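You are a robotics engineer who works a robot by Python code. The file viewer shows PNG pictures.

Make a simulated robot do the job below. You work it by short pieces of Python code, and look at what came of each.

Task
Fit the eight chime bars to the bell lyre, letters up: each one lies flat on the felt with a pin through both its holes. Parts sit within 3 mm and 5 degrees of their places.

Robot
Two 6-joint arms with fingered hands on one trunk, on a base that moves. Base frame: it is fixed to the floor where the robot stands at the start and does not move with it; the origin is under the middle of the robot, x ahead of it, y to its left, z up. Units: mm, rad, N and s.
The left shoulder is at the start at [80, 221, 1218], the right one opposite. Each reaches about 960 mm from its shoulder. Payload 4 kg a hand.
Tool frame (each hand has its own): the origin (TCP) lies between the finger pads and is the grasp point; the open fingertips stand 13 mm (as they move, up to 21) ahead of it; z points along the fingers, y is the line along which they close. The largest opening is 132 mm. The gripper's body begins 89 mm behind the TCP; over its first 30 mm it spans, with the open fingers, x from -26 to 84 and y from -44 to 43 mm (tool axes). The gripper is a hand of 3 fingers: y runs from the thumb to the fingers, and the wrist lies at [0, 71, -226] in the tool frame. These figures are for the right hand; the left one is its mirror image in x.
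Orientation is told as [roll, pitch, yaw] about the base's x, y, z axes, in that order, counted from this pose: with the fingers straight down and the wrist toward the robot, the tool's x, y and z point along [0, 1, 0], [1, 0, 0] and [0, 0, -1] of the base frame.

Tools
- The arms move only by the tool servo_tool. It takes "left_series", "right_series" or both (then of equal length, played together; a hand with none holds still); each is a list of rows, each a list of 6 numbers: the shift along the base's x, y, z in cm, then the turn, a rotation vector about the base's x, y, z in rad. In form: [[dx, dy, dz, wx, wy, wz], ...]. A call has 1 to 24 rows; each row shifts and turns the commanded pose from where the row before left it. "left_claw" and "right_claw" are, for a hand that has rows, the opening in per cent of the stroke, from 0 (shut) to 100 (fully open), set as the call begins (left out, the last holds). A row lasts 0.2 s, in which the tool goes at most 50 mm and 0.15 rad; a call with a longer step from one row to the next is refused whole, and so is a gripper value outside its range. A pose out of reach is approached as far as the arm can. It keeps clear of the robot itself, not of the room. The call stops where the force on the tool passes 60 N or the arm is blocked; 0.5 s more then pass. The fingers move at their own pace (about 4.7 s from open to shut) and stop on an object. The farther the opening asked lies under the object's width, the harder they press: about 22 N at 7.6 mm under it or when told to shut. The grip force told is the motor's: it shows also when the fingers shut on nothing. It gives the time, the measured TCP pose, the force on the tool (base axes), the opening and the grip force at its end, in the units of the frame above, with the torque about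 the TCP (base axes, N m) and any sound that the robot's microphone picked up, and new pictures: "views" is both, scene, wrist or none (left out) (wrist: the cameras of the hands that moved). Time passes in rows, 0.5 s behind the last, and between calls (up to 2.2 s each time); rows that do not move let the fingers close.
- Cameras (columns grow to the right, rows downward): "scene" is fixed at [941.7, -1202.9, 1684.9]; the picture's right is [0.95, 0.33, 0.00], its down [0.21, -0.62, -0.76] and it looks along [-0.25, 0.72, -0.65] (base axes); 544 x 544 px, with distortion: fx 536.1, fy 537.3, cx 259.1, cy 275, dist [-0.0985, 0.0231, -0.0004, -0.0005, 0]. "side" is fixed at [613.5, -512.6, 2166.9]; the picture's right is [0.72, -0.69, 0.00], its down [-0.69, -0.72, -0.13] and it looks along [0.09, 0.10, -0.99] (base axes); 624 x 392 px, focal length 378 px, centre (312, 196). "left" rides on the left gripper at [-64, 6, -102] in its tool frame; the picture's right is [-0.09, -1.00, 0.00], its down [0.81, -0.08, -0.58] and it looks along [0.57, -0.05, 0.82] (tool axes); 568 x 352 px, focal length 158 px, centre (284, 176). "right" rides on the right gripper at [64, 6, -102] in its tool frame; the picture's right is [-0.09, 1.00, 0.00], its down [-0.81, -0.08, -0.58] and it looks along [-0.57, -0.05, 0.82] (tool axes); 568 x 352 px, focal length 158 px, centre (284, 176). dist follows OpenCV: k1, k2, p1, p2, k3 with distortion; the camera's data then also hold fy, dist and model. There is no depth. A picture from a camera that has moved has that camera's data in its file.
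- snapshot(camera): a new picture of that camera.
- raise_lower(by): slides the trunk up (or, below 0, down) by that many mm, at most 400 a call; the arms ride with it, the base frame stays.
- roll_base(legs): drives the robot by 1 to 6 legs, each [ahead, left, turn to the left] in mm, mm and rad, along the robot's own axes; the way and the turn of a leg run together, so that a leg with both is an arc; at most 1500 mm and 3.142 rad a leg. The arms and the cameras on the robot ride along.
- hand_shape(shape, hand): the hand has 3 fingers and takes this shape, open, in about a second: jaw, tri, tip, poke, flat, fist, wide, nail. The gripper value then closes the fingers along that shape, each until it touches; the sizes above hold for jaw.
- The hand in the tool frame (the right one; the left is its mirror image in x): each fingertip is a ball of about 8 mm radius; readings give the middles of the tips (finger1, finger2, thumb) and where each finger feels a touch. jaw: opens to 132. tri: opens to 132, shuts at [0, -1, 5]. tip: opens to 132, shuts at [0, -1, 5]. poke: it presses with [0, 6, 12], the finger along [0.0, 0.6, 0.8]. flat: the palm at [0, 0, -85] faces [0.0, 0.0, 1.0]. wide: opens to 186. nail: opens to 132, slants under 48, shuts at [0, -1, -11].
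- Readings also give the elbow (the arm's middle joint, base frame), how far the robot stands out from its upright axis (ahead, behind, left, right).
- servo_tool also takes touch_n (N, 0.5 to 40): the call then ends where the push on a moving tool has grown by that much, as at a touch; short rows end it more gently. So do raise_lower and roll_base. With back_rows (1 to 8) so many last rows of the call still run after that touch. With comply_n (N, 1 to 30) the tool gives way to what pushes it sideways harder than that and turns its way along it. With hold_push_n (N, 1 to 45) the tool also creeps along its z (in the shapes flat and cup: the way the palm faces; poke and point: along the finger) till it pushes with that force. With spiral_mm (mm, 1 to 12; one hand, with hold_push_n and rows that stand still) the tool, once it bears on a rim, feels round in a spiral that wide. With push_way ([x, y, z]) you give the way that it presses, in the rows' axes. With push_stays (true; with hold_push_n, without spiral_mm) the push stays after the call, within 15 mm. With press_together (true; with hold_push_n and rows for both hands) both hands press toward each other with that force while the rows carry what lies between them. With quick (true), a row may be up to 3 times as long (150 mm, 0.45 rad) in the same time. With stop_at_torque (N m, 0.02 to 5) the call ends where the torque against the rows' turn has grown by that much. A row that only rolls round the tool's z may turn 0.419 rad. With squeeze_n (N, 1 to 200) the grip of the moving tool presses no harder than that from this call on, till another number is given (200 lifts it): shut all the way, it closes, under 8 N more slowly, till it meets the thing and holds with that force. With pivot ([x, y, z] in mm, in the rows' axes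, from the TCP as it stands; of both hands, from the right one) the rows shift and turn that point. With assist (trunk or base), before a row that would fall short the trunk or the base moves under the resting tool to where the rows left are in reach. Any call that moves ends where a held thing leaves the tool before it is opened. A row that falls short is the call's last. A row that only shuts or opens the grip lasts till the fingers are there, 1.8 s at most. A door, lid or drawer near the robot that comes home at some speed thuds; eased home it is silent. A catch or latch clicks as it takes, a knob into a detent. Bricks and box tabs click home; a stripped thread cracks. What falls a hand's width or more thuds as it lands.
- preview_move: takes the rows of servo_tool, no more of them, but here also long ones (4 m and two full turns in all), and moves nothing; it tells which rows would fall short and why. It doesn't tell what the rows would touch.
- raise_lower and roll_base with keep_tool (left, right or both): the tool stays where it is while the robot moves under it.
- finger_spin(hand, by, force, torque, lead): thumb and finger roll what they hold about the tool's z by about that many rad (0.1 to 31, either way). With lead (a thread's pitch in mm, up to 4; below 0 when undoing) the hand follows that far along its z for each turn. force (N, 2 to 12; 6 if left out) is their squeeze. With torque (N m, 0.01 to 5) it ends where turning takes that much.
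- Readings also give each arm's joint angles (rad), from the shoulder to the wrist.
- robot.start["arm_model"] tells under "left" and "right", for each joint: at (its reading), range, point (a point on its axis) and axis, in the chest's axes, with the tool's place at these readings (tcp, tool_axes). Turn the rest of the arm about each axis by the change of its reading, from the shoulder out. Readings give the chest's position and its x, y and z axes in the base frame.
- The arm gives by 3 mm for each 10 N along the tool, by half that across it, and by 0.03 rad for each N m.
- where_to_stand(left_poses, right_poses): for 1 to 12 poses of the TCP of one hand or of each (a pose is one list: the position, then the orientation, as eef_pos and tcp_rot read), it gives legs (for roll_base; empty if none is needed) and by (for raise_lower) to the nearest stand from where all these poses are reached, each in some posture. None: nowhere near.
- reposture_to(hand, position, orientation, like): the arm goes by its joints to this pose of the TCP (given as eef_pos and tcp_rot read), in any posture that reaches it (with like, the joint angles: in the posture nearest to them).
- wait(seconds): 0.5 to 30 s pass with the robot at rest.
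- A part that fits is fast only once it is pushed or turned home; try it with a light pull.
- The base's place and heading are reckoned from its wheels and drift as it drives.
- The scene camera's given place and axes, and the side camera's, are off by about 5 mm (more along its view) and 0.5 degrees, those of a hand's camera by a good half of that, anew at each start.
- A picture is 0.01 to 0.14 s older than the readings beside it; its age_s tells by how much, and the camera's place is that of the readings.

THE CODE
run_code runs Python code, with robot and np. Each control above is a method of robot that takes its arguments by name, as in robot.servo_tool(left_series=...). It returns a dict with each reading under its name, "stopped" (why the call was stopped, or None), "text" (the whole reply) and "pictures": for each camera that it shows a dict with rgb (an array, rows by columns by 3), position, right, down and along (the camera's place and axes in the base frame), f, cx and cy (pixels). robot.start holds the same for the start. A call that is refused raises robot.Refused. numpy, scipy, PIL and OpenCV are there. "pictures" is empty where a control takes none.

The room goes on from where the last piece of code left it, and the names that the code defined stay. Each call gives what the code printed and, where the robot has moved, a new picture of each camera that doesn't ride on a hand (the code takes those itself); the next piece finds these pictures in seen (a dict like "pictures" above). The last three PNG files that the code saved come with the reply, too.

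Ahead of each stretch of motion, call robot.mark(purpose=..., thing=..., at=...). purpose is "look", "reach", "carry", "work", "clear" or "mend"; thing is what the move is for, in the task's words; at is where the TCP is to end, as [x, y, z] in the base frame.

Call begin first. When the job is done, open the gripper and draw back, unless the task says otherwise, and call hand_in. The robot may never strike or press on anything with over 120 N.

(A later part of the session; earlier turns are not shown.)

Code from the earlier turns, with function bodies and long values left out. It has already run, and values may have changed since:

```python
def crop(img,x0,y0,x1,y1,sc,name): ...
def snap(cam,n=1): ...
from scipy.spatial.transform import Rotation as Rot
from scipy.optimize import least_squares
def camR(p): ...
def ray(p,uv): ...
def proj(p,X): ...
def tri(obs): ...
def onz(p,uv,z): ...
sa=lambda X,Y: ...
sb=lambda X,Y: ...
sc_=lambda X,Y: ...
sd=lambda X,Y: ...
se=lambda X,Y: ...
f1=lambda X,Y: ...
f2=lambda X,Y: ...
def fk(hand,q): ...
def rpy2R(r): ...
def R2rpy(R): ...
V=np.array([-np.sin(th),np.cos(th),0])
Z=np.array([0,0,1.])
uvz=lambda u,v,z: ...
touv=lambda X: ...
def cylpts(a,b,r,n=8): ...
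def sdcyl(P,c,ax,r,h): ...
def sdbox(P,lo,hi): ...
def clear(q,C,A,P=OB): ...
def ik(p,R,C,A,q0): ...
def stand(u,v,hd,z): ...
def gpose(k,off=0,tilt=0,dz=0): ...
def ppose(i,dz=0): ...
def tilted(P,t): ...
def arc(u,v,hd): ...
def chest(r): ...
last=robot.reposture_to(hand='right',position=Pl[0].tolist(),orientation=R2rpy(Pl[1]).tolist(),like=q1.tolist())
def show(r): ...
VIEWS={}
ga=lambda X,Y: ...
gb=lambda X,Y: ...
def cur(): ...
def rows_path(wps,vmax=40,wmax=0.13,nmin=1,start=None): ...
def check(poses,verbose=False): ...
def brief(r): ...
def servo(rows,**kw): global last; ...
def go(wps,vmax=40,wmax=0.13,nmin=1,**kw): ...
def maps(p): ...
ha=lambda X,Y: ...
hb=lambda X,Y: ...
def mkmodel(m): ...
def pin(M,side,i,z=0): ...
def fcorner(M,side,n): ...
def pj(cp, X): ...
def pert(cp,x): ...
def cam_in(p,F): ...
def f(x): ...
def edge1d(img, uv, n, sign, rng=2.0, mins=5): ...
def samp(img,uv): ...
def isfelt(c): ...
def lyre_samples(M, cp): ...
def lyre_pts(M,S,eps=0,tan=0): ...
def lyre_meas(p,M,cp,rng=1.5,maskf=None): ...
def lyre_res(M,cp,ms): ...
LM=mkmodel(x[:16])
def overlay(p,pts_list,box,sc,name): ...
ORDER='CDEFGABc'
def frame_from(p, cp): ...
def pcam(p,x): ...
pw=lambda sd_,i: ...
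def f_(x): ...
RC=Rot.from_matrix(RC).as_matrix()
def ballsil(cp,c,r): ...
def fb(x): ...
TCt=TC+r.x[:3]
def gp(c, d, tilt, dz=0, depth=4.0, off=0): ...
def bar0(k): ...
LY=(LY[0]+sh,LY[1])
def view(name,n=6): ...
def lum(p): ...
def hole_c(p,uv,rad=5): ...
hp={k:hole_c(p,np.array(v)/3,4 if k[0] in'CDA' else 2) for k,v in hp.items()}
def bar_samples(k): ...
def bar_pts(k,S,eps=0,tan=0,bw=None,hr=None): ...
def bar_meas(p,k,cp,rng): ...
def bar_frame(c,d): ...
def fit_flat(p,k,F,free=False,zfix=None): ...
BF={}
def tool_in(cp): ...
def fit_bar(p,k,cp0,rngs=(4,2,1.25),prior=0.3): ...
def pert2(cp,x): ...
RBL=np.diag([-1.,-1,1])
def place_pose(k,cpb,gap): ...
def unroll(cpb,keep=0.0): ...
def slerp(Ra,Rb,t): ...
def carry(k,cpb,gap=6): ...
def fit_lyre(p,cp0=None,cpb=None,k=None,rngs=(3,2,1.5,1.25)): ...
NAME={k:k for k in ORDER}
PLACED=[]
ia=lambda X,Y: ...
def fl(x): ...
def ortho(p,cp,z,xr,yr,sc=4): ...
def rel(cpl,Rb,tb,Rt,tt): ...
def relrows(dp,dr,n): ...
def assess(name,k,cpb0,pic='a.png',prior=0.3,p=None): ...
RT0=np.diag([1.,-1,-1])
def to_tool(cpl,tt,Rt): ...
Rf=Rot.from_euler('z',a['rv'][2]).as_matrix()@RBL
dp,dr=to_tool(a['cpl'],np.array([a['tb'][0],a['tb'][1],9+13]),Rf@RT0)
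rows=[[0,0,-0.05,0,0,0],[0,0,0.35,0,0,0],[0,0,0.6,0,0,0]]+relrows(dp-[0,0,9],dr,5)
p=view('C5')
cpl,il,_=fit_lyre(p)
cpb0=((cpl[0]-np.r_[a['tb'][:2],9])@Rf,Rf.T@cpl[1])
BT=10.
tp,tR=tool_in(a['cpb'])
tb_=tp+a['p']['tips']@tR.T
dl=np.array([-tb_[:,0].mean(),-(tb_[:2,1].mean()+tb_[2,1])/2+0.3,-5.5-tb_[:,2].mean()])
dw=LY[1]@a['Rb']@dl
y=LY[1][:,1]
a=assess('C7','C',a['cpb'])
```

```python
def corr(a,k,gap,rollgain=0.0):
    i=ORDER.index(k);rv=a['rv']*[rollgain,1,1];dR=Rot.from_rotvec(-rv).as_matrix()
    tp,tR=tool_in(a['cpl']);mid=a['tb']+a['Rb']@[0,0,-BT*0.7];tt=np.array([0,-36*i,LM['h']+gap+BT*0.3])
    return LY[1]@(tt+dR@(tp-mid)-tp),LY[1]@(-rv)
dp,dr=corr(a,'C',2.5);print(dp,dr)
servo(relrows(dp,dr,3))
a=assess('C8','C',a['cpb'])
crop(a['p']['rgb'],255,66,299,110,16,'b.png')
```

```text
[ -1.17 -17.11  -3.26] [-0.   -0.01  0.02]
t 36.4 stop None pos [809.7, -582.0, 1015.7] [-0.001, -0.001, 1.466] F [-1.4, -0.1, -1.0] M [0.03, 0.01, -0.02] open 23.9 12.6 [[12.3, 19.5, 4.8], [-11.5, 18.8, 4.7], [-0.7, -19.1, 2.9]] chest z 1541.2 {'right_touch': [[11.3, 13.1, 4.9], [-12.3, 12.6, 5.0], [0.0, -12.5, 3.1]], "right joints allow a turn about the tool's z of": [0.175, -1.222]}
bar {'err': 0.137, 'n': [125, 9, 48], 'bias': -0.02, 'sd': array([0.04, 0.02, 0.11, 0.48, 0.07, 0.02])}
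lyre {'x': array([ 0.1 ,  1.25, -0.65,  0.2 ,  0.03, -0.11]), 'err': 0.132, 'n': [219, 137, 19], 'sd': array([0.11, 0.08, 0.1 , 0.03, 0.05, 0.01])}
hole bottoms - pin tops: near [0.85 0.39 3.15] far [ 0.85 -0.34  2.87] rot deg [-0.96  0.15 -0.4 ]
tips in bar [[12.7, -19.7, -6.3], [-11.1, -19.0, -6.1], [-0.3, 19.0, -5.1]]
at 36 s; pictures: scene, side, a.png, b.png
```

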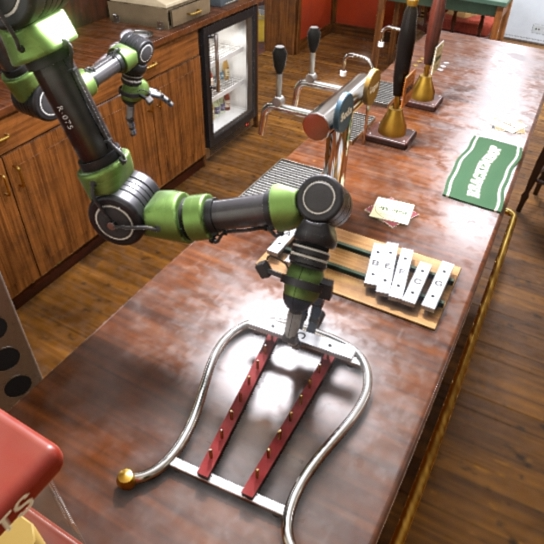

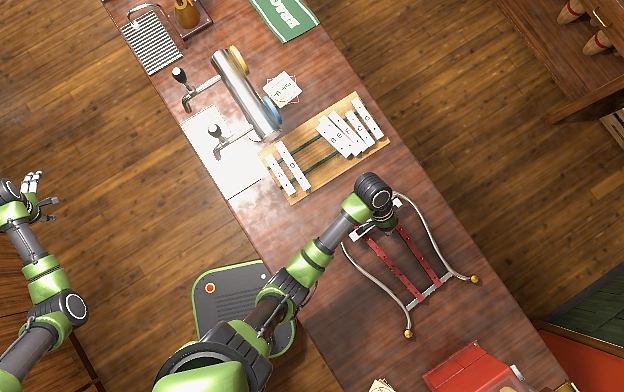

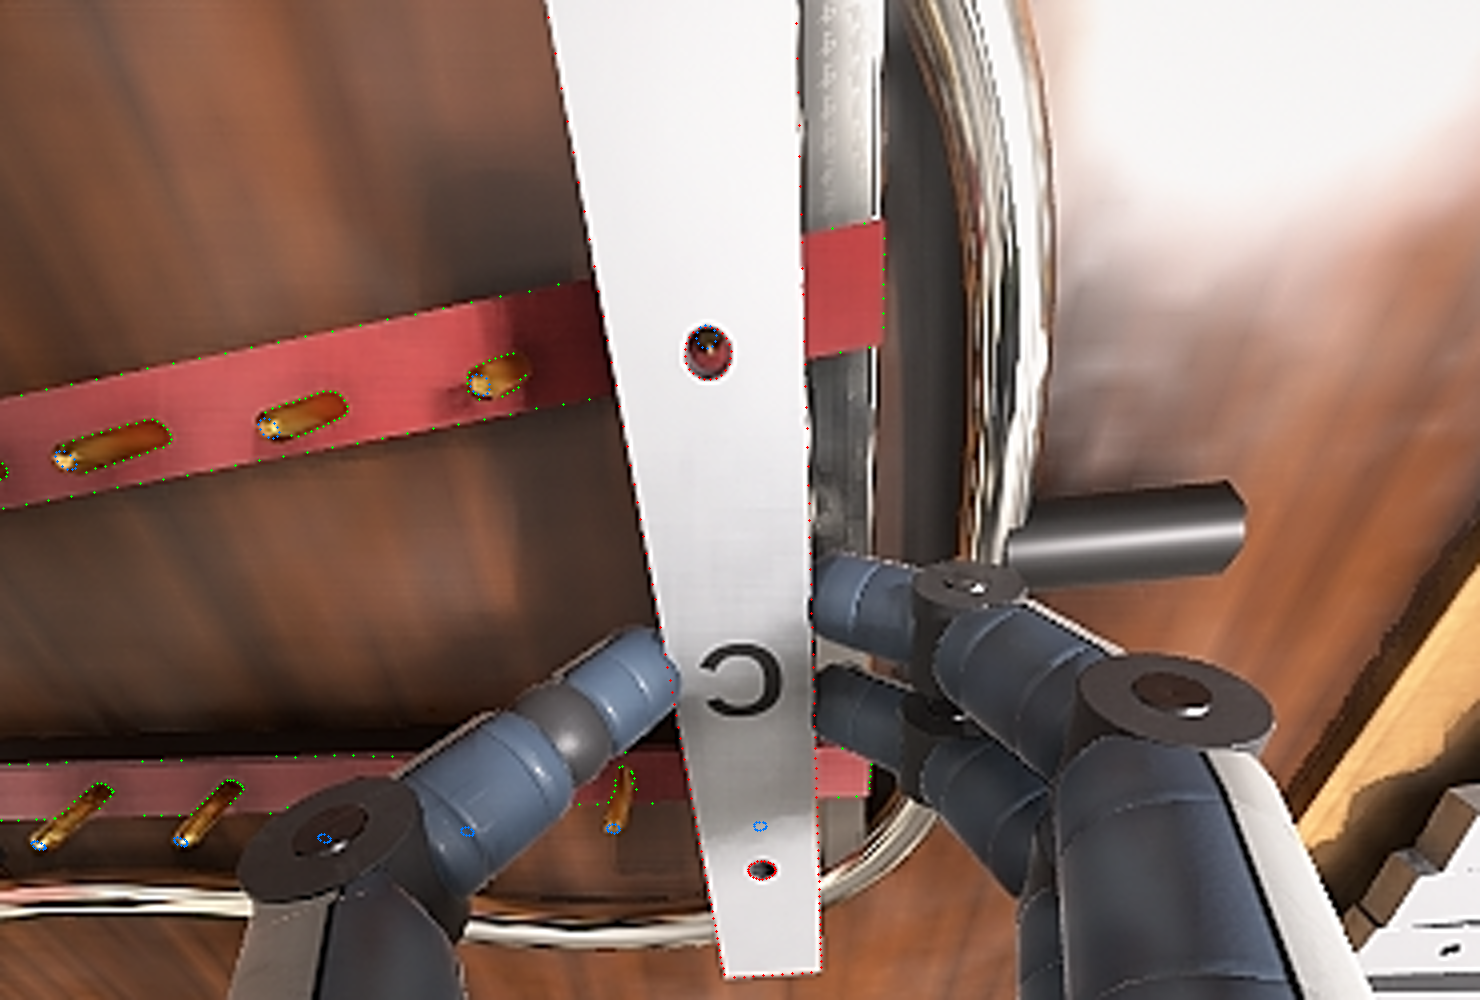

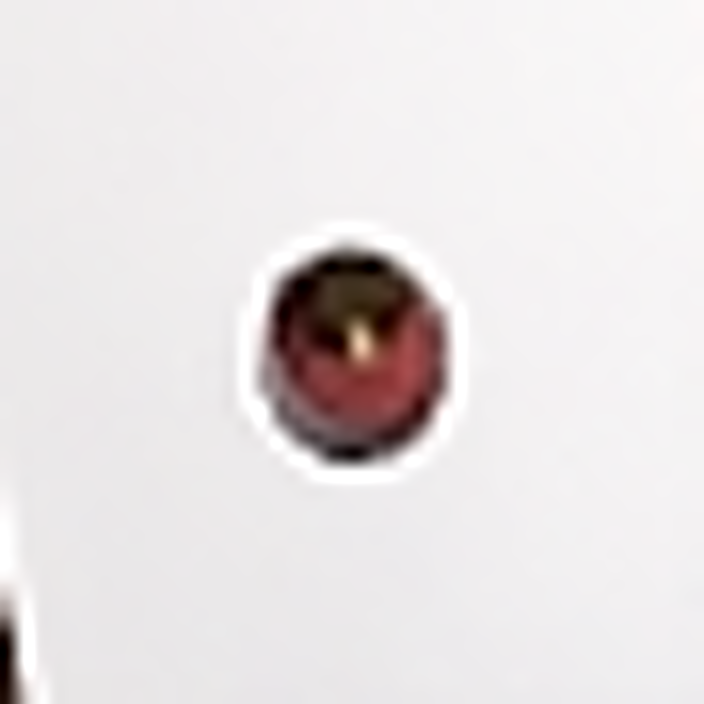

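```python
dp,dr=corr(a,'C',1.0);print(dp,dr)
servo(relrows(dp,dr,1)+relrows([0,0,-5],np.zeros(3),2)+relrows([0,0,-15.5],np.zeros(3),4),touch_n=3)
a=assess('C9','C',a['cpb'])
```

```text
[-0.88  0.01 -2.01] [-0.   -0.    0.01]
t 38.2 stop None pos [807.4, -582.7, 995.3] [-0.007, -0.002, 1.473] F [0.2, -0.3, -0.6] M [0.0, 0.03, 0.03] open 23.9 12.8 [[12.3, 19.5, 4.8], [-11.5, 18.8, 4.7], [-0.7, -19.1, 2.9]] chest z 1541.2 {'right_touch': [[12.2, 13.1, 4.4], [-11.5, 12.9, 5.3], [-0.3, -13.3, 3.1]], "right joints allow a turn about the tool's z of": [0.175, -1.222]}
bar {'err': 0.153, 'n': [129, 9, 38], 'bias': -0.11, 'sd': array([0.04, 0.02, 0.12, 0.51, 0.08, 0.02])}
lyre {'x': array([ 0.05, -0.38,  0.61,  0.28,  0.16, -0.08]), 'err': 0.12, 'n': [199, 107, 14], 'sd': array([0.08, 0.06, 0.09, 0.03, 0.04, 0.01])}
hole bottoms - pin tops: near [ -0.67  -0.31 -19.34] far [ -0.67  -0.14 -19.48] rot deg [-1.    0.08  0.1 ]
tips in bar [[12.7, -19.6, -6.4], [-11.1, -18.9, -6.2], [-0.3, 19.0, -5.4]]
at 38 s; pictures: scene, side, a.png
```

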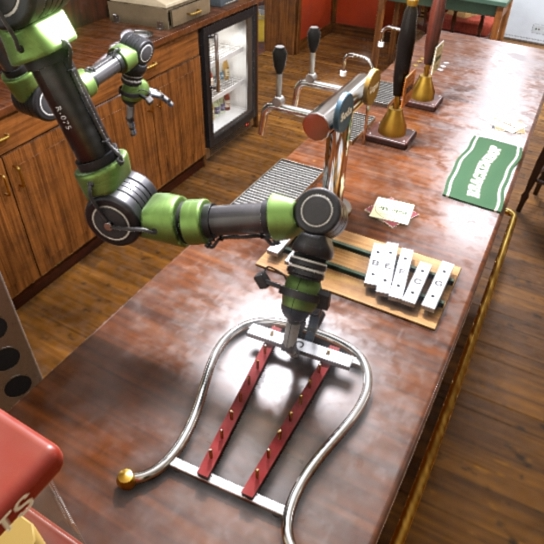

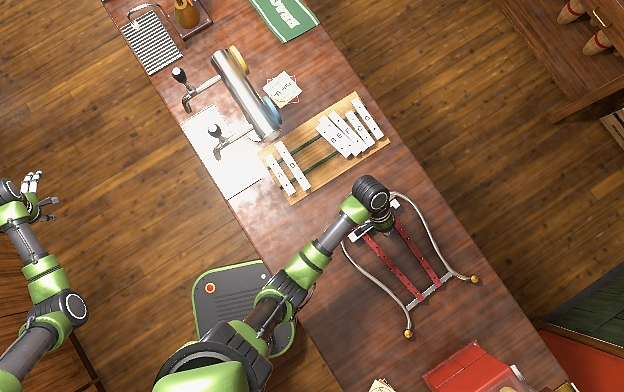

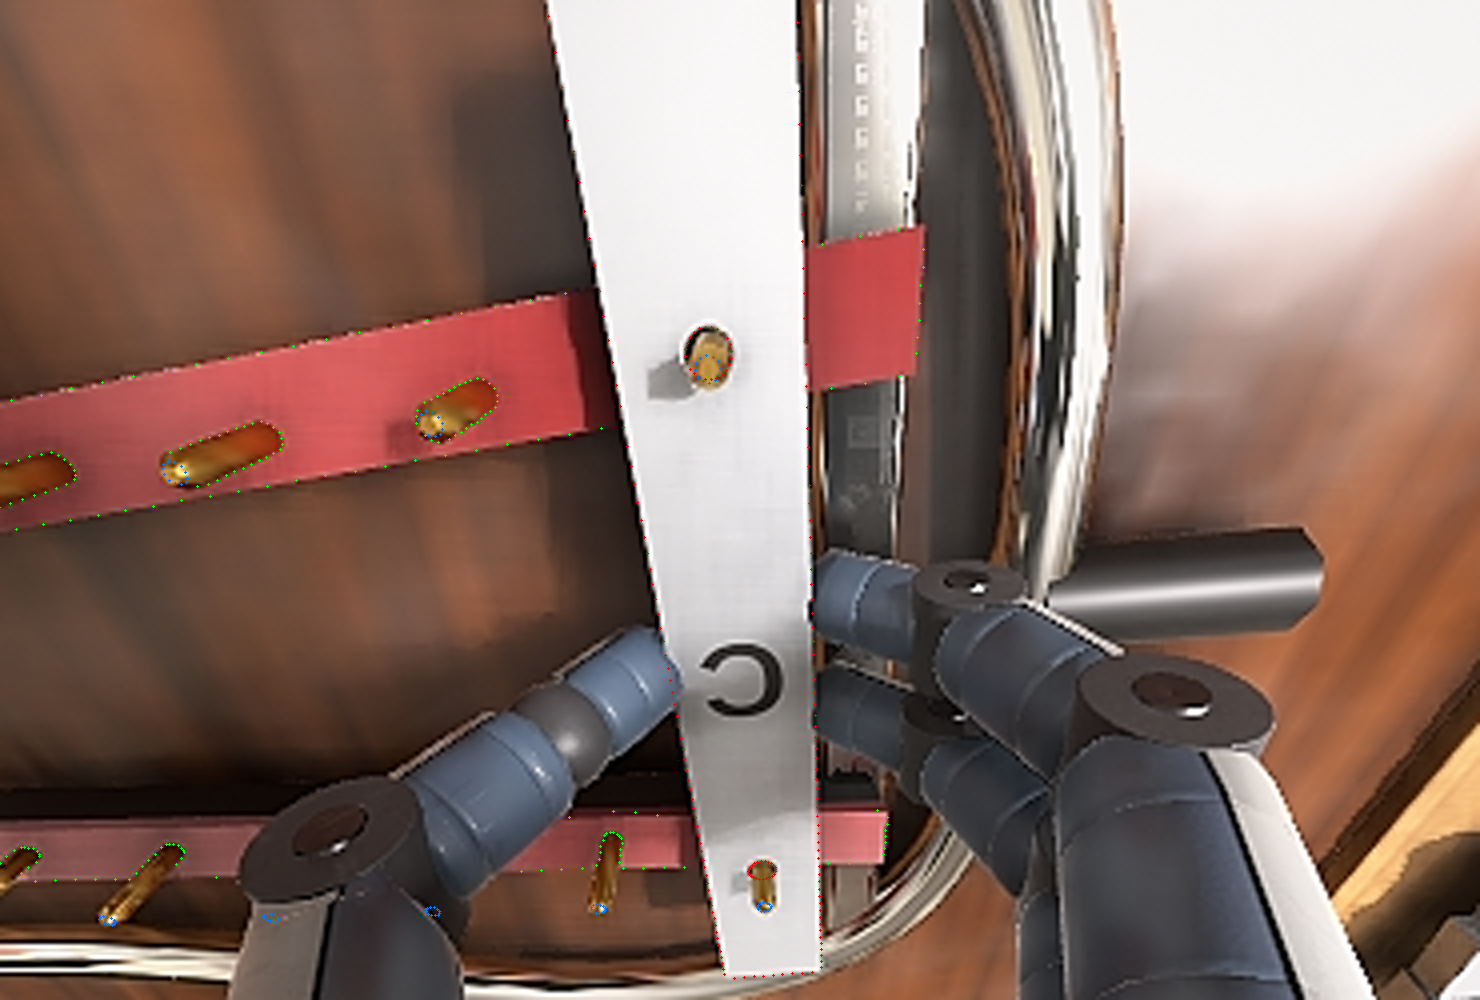

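```python
pC0=VIEWS['C0'];c,d=bar0('D');c=onz(pC0,hp['D',1],990.1)-d*LM['s'][1]/2
F,x,er,n,e=fit_flat(pC0,'D',bar_frame(c,d),zfix=990.1);BF['D']=F;print(F[0],er,n)
for t in(4,5,6,7): print(t,check([gp(F[0],F[1][:,0],t,dz=dz,depth=5.5,off=o) for dz,o in((25,8),(0,1))]))
def reach(k,Pg,claw=26,lift=30):
    p0,R0_=cur()
    robot.mark(purpose='reach',thing='chime bar '+NAME[k],at=Pg[0].round().tolist())
    zt=1034;b=p0+(Pg[0]-p0)*0.15;b[2]=zt;c=p0+(Pg[0]-p0)*0.85;c[2]=zt-4
    go([(b,slerp(R0_,Pg[1],0.2)),(c,slerp(R0_,Pg[1],0.92)),Pg],right_claw=claw)
def release(k,up,claw=26):
    p0,_=cur();robot.mark(purpose='clear',thing='chime bar '+NAME[k],at=(p0+Z*up).round().tolist())
    servo([[0]*6]*2+[[0,0,0.3,0,0,0]]+relrows([0,0,up-3],np.zeros(3),2),right_claw=claw)
release('C',28);PLACED.append('C')
a=assess('C10','C',(a['cpb'][0]+[0,0,29.5],a['cpb'][1]),prior=1,pic='b.png')
reach('D',gp(F[0],F[1][:,0],6,dz=25,depth=5.5,off=8))
p=view('D0');crop(p['rgb'],0,0,568,352,3,'a.png')
```

```text
[ 745.02 -279.22  990.1 ] 0.16069682589005277 96
4 (np.float64(18.6), np.float64(0.22))
5 (np.float64(21.3), np.float64(0.21))
6 (np.float64(24.1), np.float64(0.2))
7 (np.float64(26.9), np.float64(0.19))
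t 40.5 stop None pos [807.2, -581.5, 1022.3] [-0.007, -0.002, 1.474] F [-0.4, 0.2, -0.2] M [0.02, -0.01, -0.02] open 33.5 0.1 [[12.1, 25.3, 4.8], [-12.3, 24.7, 5.0], [0.8, -26.7, 3.9]] chest z 1541.2 {"right joints allow a turn about the tool's z of": [0.0, -1.222]}
bar {'err': 0.159, 'n': [136, 8, 42], 'bias': -0.07, 'sd': array([0.07, 0.02, 0.19, 0.21, 0.12, 0.02])}
lyre {'x': array([ 0.26,  0.37, -0.59,  0.26, -0.04, -0.08]), 'err': 0.121, 'n': [239, 161, 21], 'sd': array([0.11, 0.07, 0.11, 0.03, 0.05, 0.01])}
hole bottoms - pin tops: near [ -0.59  -0.3  -19.06] far [ -0.59  -0.03 -19.58] rot deg [-0.95  0.28  0.15]
tips in bar [[12.2, -25.2, 21.4], [-12.2, -24.6, 21.5], [0.9, 26.9, 21.2]]
rows 14 clearance,margin (np.float64(24.2), np.float64(0.09))
t 44.1 stop None pos [741.9, -288.2, 1014.1] [-0.108, 0.005, 2.963] F [-0.2, 0.1, -1.2] M [0.03, -0.04, 0.0] open 33.5 0.0 [[12.1, 25.3, 4.8], [-12.3, 24.7, 5.0], [0.8, -26.7, 3.9]] chest z 1542.0 {"right joints allow a turn about the tool's z of": [1.047, -0.349]}
at 44 s; pictures: scene, side, b.png, a.png
```

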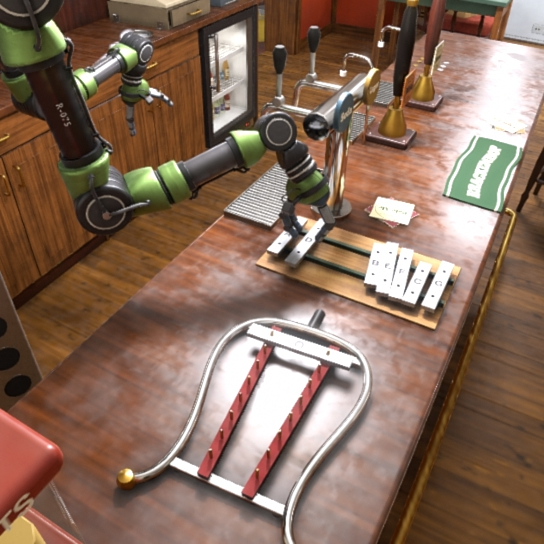

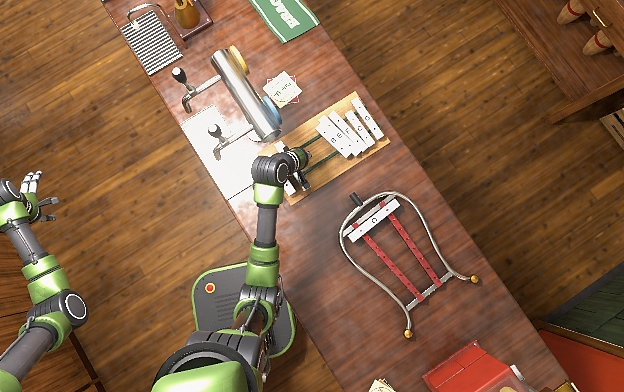

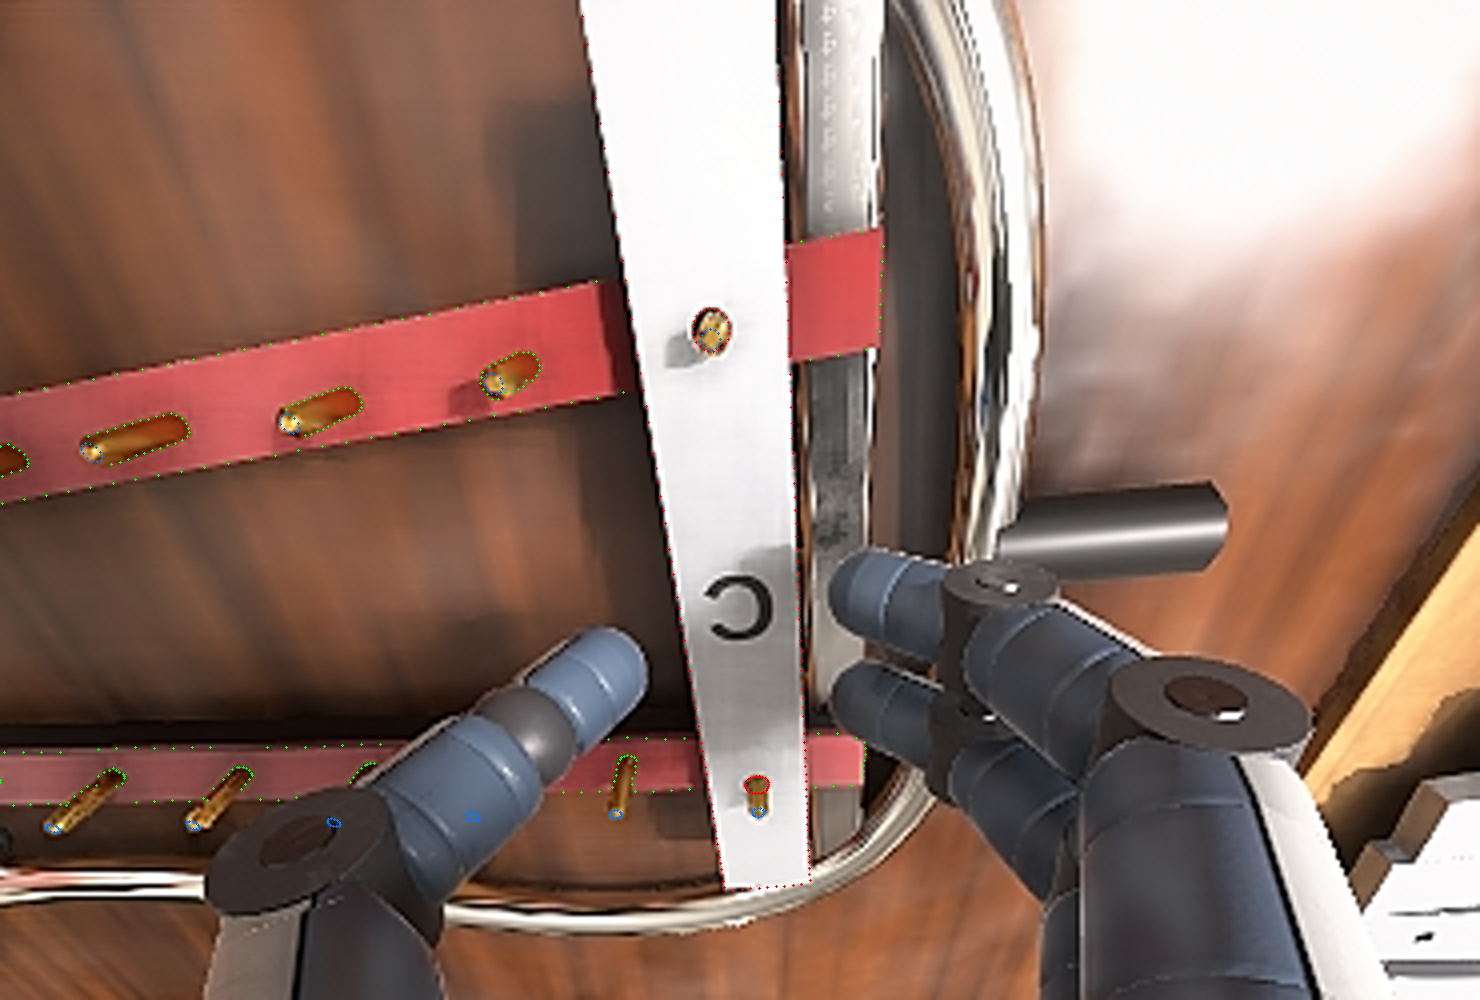

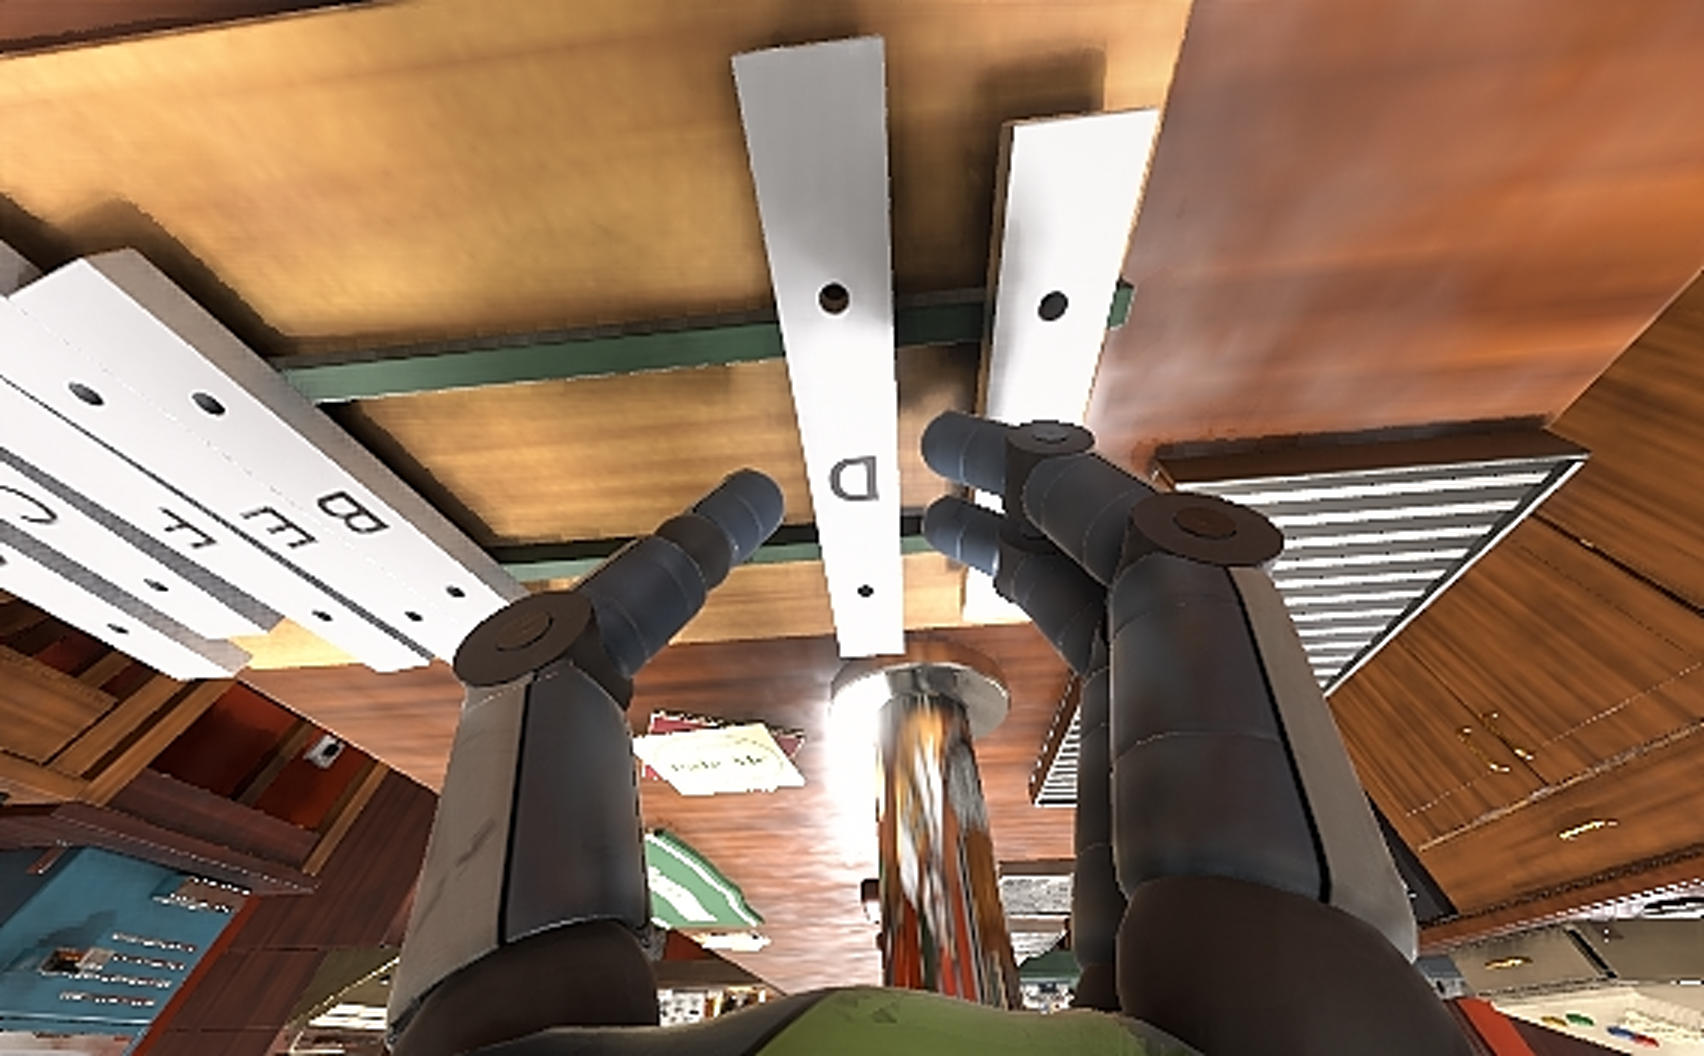

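```python
for k in 'DA':
    F,x,er,n,e=fit_flat(p,k,BF[k]);BF[k]=F;print(k,F[0],x,er,n)
print('A edge in D frame',(np.array([BF['A'][0]+BF['A'][1]@[x_,13,0] for x_ in(-15,15)])-BF['D'][0])@BF['D'][1])
print('rails',[((onz(p,np.array(u)/3,BF['D'][0][2]-10)-BF['D'][0])@BF['D'][1]).round(1) for u in[(940,307),(940,344),(720,326),(720,364),(910,537),(910,553)]])
D1=snap('side',3);crop(D1['rgb'],225,90,345,220,8,'b.png')
```

```text
D [ 745.71 -280.15  991.03] [ 0.69 -0.93  0.93 -0.    0.04 26.    3.1 ] 0.19060447137731407 206
A [ 697.31 -274.43  992.25] [ 1.13 -1.26  2.44 -0.01 -0.2  26.    3.1 ] 0.21325519111174046 127
A edge in D frame [[-11.82 -35.58   1.22]
 [ 18.18 -35.69   1.22]]
rails [array([ 42.6, -25.2, -10. ]), array([ 33.5, -25.4, -10. ]), array([ 43.1,  29.9, -10. ]), array([ 33.6,  32.6, -10. ]), array([-33.5, -17. , -10. ]), array([-41.4, -16.9, -10. ])]
at 44 s; pictures: b.png
```

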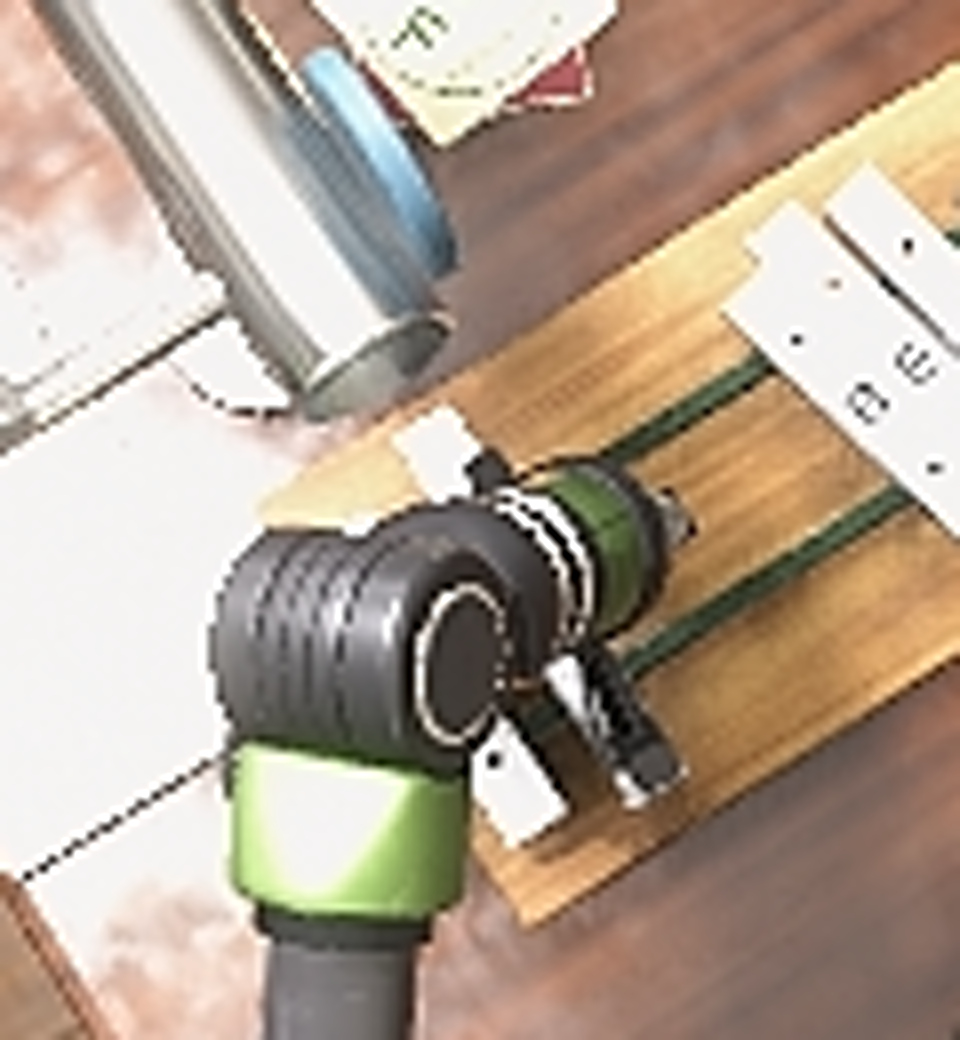

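```python
def fit_bar(p,k,cp0,rngs=(4,2,1.25),prior=0.3,holes=True):
    x=np.zeros(7)
    for rng in rngs:
        S,e,n=bar_meas(p,k,pert2(cp0,x),rng)
        if not holes: m=S[:,0]<2;S,e,n=S[m],e[m],n[m]
        g=lambda x:np.r_[((pj(pert2(cp0,x),bar_pts(k,S))-e)*n).sum(1)+x[6],x[6]*2,np.degrees(x[3:5])*prior]
        r=least_squares(g,x,loss='soft_l1',f_scale=0.2);x=r.x
    sdv=np.sqrt(np.diag(np.linalg.inv(r.jac.T@r.jac)))*0.2
    return pert2(cp0,x),dict(err=round(float(np.median(abs(r.fun))),3),n=[int((S[:,0]==i).sum()) for i in range(3)],bias=round(float(x[6]),2),sd=np.r_[sdv[:3],np.degrees(sdv[3:6])]),e
def look_bar(name,k,cp0=None,pic='a.png',prior=np.array([3,0.5]),p=None):
    p=p or view(name);cpb,ib,e=fit_bar(p,k,cp0 or cam_in(p,BF[k]),prior=prior)
    tp,tR=tool_in(cpb);tb_=tp+p['tips']@tR.T;F=frame_from(p,cpb)
    print(name,ib,'\n  tips in bar',tb_.round(1).tolist(),'bar',F[0],Rot.from_matrix(F[1]).as_euler('xyz',degrees=True))
    if pic: overlay(p,[(pj(cpb,bar_pts(k,bar_samples(k))),(255,0,0))],(100,0,470,250),4,pic)
    return dict(p=p,cpb=cpb,F=F,tips=tb_,ib=ib,tp=tp,tR=tR)
def to_grasp(b,tilt=0,off=0,depth=5.3,y=0.0):
    Rt=Rot.from_euler('y',tilt,degrees=True).as_matrix()@RT0;tt=np.array([off,y,-depth])-Rt@[0,0,4.6]
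    dR=Rt@b['tR'].T;cpn=(tt+Rt@TCt,Rt@RC)
    return b['F'][1]@(tt-b['tp']),b['F'][1]@Rot.from_matrix(dR).as_rotvec(),cpn
def descend(dp,dr,**kw):
    h=dp*[1,1,0];v=dp*[0,0,1]
    return servo(relrows(h+v*0.55,dr,2)+relrows(v*0.45,dr*0,2),**kw)
b=look_bar('D0','D',p=p,pic=None)
dp,dr,cpn=to_grasp(b,4,1,5.3,1.0);print(dp,dr)
descend(dp,dr,right_claw=23)
b=look_bar('D1','D',cpn,pic='a.png')
```

```text
D0 {'err': 0.192, 'n': [140, 18, 48], 'bias': 0.04, 'sd': array([0.03, 0.02, 0.1 , 0.07, 0.07, 0.02])} 
  tips in bar [[19.9, -26.5, 16.1], [-4.3, -26.0, 18.5], [8.7, 25.5, 18.5]] bar [ 745.71 -280.15  991.03] [   0.01    0.   -100.42]
[  3.51   6.52 -22.99] [-0.04  0.01 -0.  ]
t 45.5 stop None pos [745.8, -281.8, 991.7] [-0.068, -0.007, 2.961] F [-0.2, -0.2, 0.5] M [-0.02, 0.01, -0.02] open 30.0 0.0 [[12.2, 23.6, 4.9], [-11.5, 24.6, 6.5], [-0.6, -24.0, 3.6]] chest z 1542.0 {"right joints allow a turn about the tool's z of": [1.047, -0.349]}
D1 {'err': 0.165, 'n': [137, 9, 48], 'bias': 0.03, 'sd': array([0.07, 0.02, 0.12, 0.07, 0.07, 0.02])} 
  tips in bar [[13.7, -21.2, -6.3], [-10.1, -22.1, -6.2], [1.1, 26.4, -4.1]] bar [ 745.11 -278.42  991.37] [  -0.36    0.09 -100.12]
at 46 s; pictures: scene, side, a.png
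```

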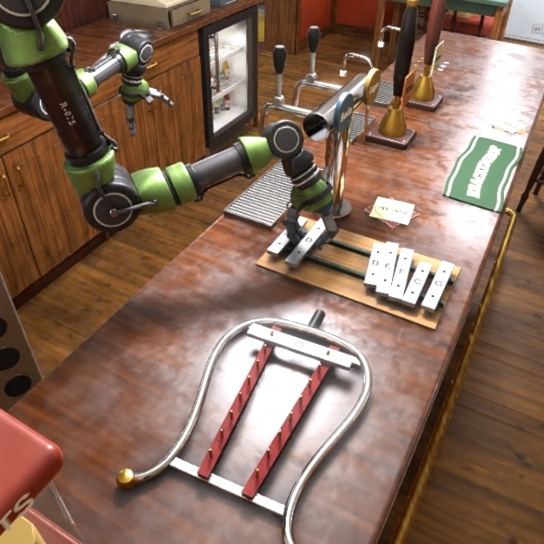

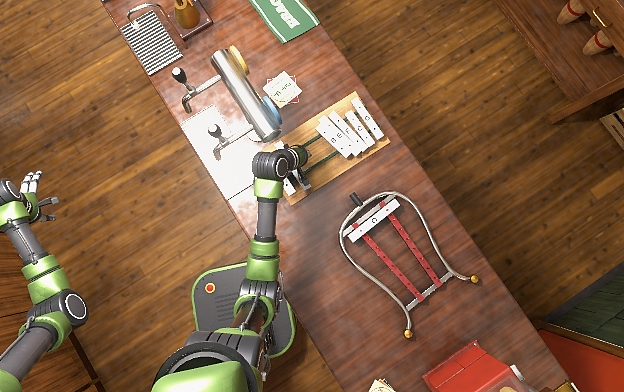

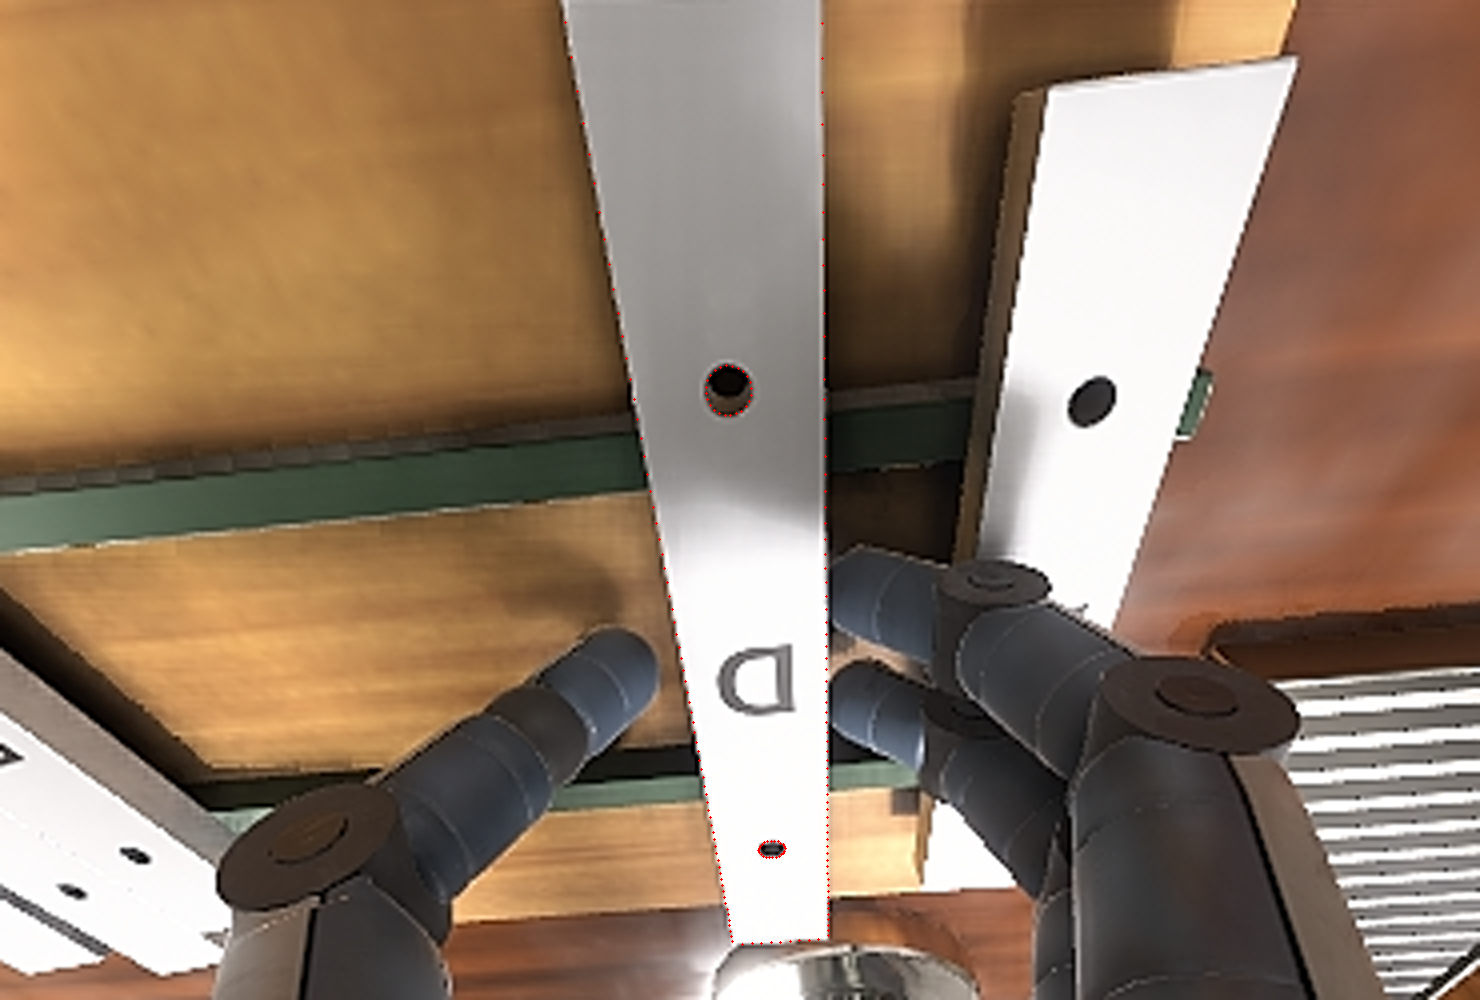

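```python
def grip_lift(k,b,back=6,lift=26):
    dl=np.array([0,-b['tp'][1]*0.8,np.clip(-0.7-b['tp'][2],-2,2)]);dw=b['F'][1]@dl
    servo(relrows(dw,np.zeros(3),1)+[[0]*6]*2,right_claw=10,squeeze_n=13)
    b1=look_bar(k+'2',k,(b['cpb'][0]+dl,b['cpb'][1]),pic=None,prior=0.3)
    assert 22<last['right_opening']<28 and last['right_gripper_force']>8 and b1['tips'][:,2].max()<-2.5
    robot.mark(purpose='carry',thing='chime bar '+NAME[k],at=place_pose(k,unroll(b1['cpb']),-LM['h'])[0].round().tolist())
    v=Z*lift-V*back
    servo([list(np.r_[v*f_/10,0,0,0]) for f_ in(0.2,0.4,0.4)])
    return look_bar(k+'3',k,b1['cpb'],prior=0.3)
b=grip_lift('D',b,back=10)
```

```text
t 46.5 stop None pos [744.3, -281.6, 990.6] [-0.07, -0.008, 2.963] F [-0.4, -1.7, -0.6] M [0.0, -0.04, 0.0] open 22.9 13.1 [[11.5, 18.7, 5.4], [-11.9, 19.1, 4.7], [0.1, -19.5, 3.0]] chest z 1542.0 {'right_mean force': [0.08, -0.56, 0.16], 'right_touch': [[12.1, 12.9, 4.3], [-12.5, 13.2, 5.4], [0.6, -13.0, 2.7]], "right joints allow a turn about the tool's z of": [1.047, -0.349]}
D2 {'err': 0.177, 'n': [135, 9, 48], 'bias': 0.07, 'sd': array([0.07, 0.02, 0.12, 0.48, 0.07, 0.02])} 
  tips in bar [[13.3, -19.3, -7.4], [-10.0, -19.6, -5.1], [2.2, 19.0, -4.4]] bar [ 746.96 -278.89  991.22] [  -0.22    0.08 -100.13]
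t 47.6 stop None pos [741.6, -292.4, 1015.0] [-0.07, -0.008, 2.963] F [-0.2, -0.3, -0.9] M [0.03, 0.02, -0.02] open 22.7 13.0 [[11.5, 18.7, 5.4], [-11.9, 19.1, 4.7], [0.1, -19.5, 3.0]] chest z 1542.0 {'right_touch': [[11.8, 12.9, 4.9], [-12.0, 12.8, 5.1], [-0.5, -12.7, 3.6]], "right joints allow a turn about the tool's z of": [1.047, -0.349]}
D3 {'err': 0.18, 'n': [131, 2, 48], 'bias': 0.04, 'sd': array([0.07, 0.02, 0.12, 0.61, 0.08, 0.02])} 
  tips in bar [[13.3, -19.0, -7.5], [-10.0, -19.4, -5.1], [2.1, 19.2, -4.5]] bar [ 743.24 -288.81 1017.02] [   0.02   -0.07 -100.31]
at 48 s; pictures: scene, side, a.png
```

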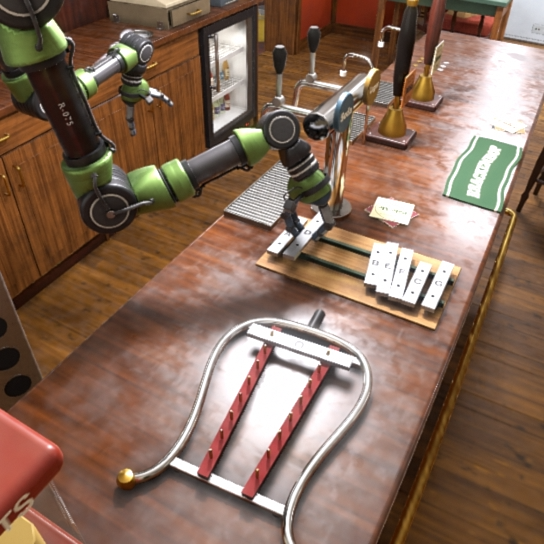

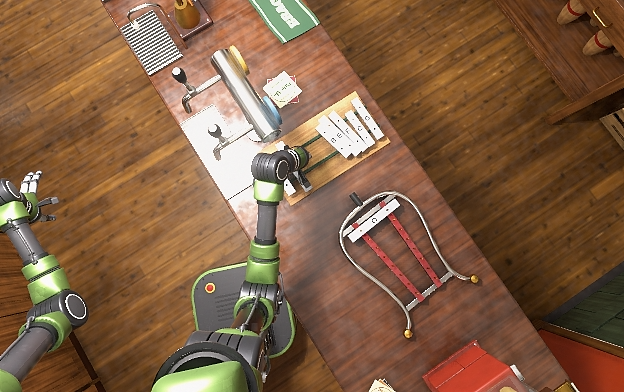

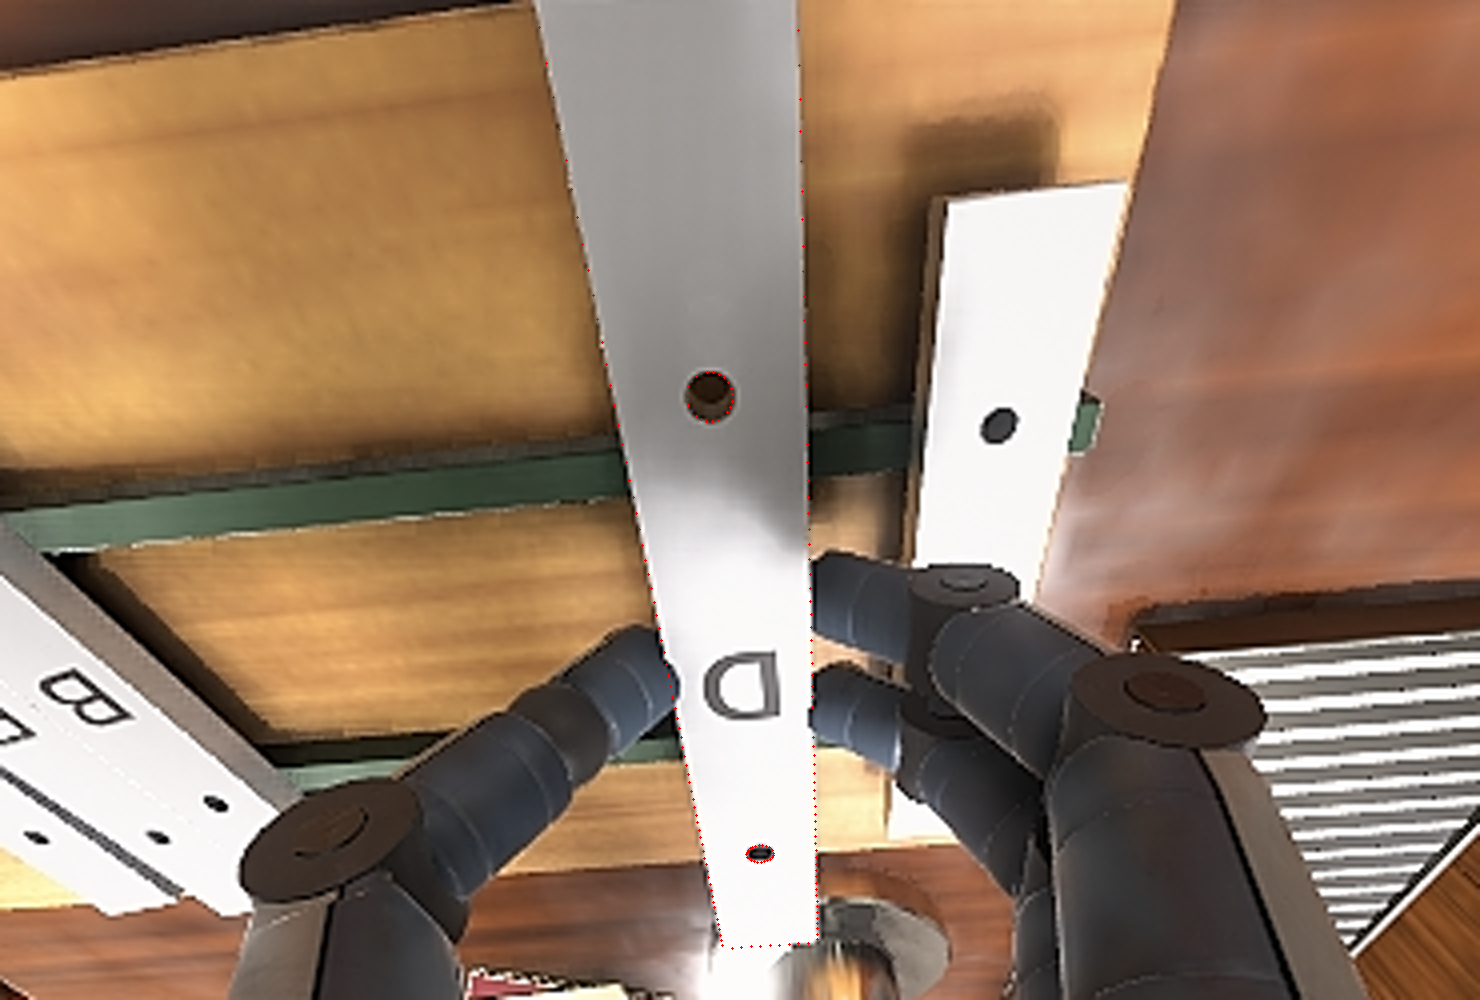

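```python
def carry(k,cpb,gap=6):
    p0,R0_=cur();Pt=place_pose(k,unroll(cpb),gap)
    zt=Pt[0][2]+17
    b=p0+(Pt[0]-p0)*0.2;b[2]=zt-3;c=p0+(Pt[0]-p0)*0.93;c[2]=zt
    go([(b,slerp(R0_,Pt[1],0.12)),(c,slerp(R0_,Pt[1],0.97)),Pt],vmax=32,wmax=0.115)
carry('D',b['cpb'])
a=assess('D4','D',b['cpb'])
```

```text
rows 17 clearance,margin (np.float64(22.6), np.float64(0.13))
t 51.9 stop None pos [805.1, -617.3, 1022.2] [-0.066, 0.006, 1.468] F [0.1, -0.7, -2.2] M [0.02, 0.0, 0.01] open 22.7 13.9 [[11.5, 18.7, 5.4], [-11.9, 19.1, 4.7], [0.1, -19.5, 3.0]] chest z 1542.2 {'right_touch': [[12.1, 13.7, 4.8], [-12.1, 13.2, 5.2], [-0.2, -13.3, 3.6]], "right joints allow a turn about the tool's z of": [0.175, -1.047]}
bar {'err': 0.146, 'n': [131, 9, 48], 'bias': 0.01, 'sd': array([0.06, 0.03, 0.11, 0.72, 0.07, 0.02])}
lyre {'x': array([-0.1 , -0.29, -0.15,  0.25, -0.14, -0.07]), 'err': 0.126, 'n': [206, 119, 15], 'sd': array([0.12, 0.09, 0.11, 0.03, 0.05, 0.01])}
hole bottoms - pin tops: near [1.91 0.98 7.47] far [1.91 0.66 6.61] rot deg [-1.74  0.5  -0.17]
tips in bar [[13.1, -19.3, -7.2], [-10.2, -19.6, -4.7], [1.9, 19.0, -5.1]]
at 52 s; pictures: scene, side, a.png
```

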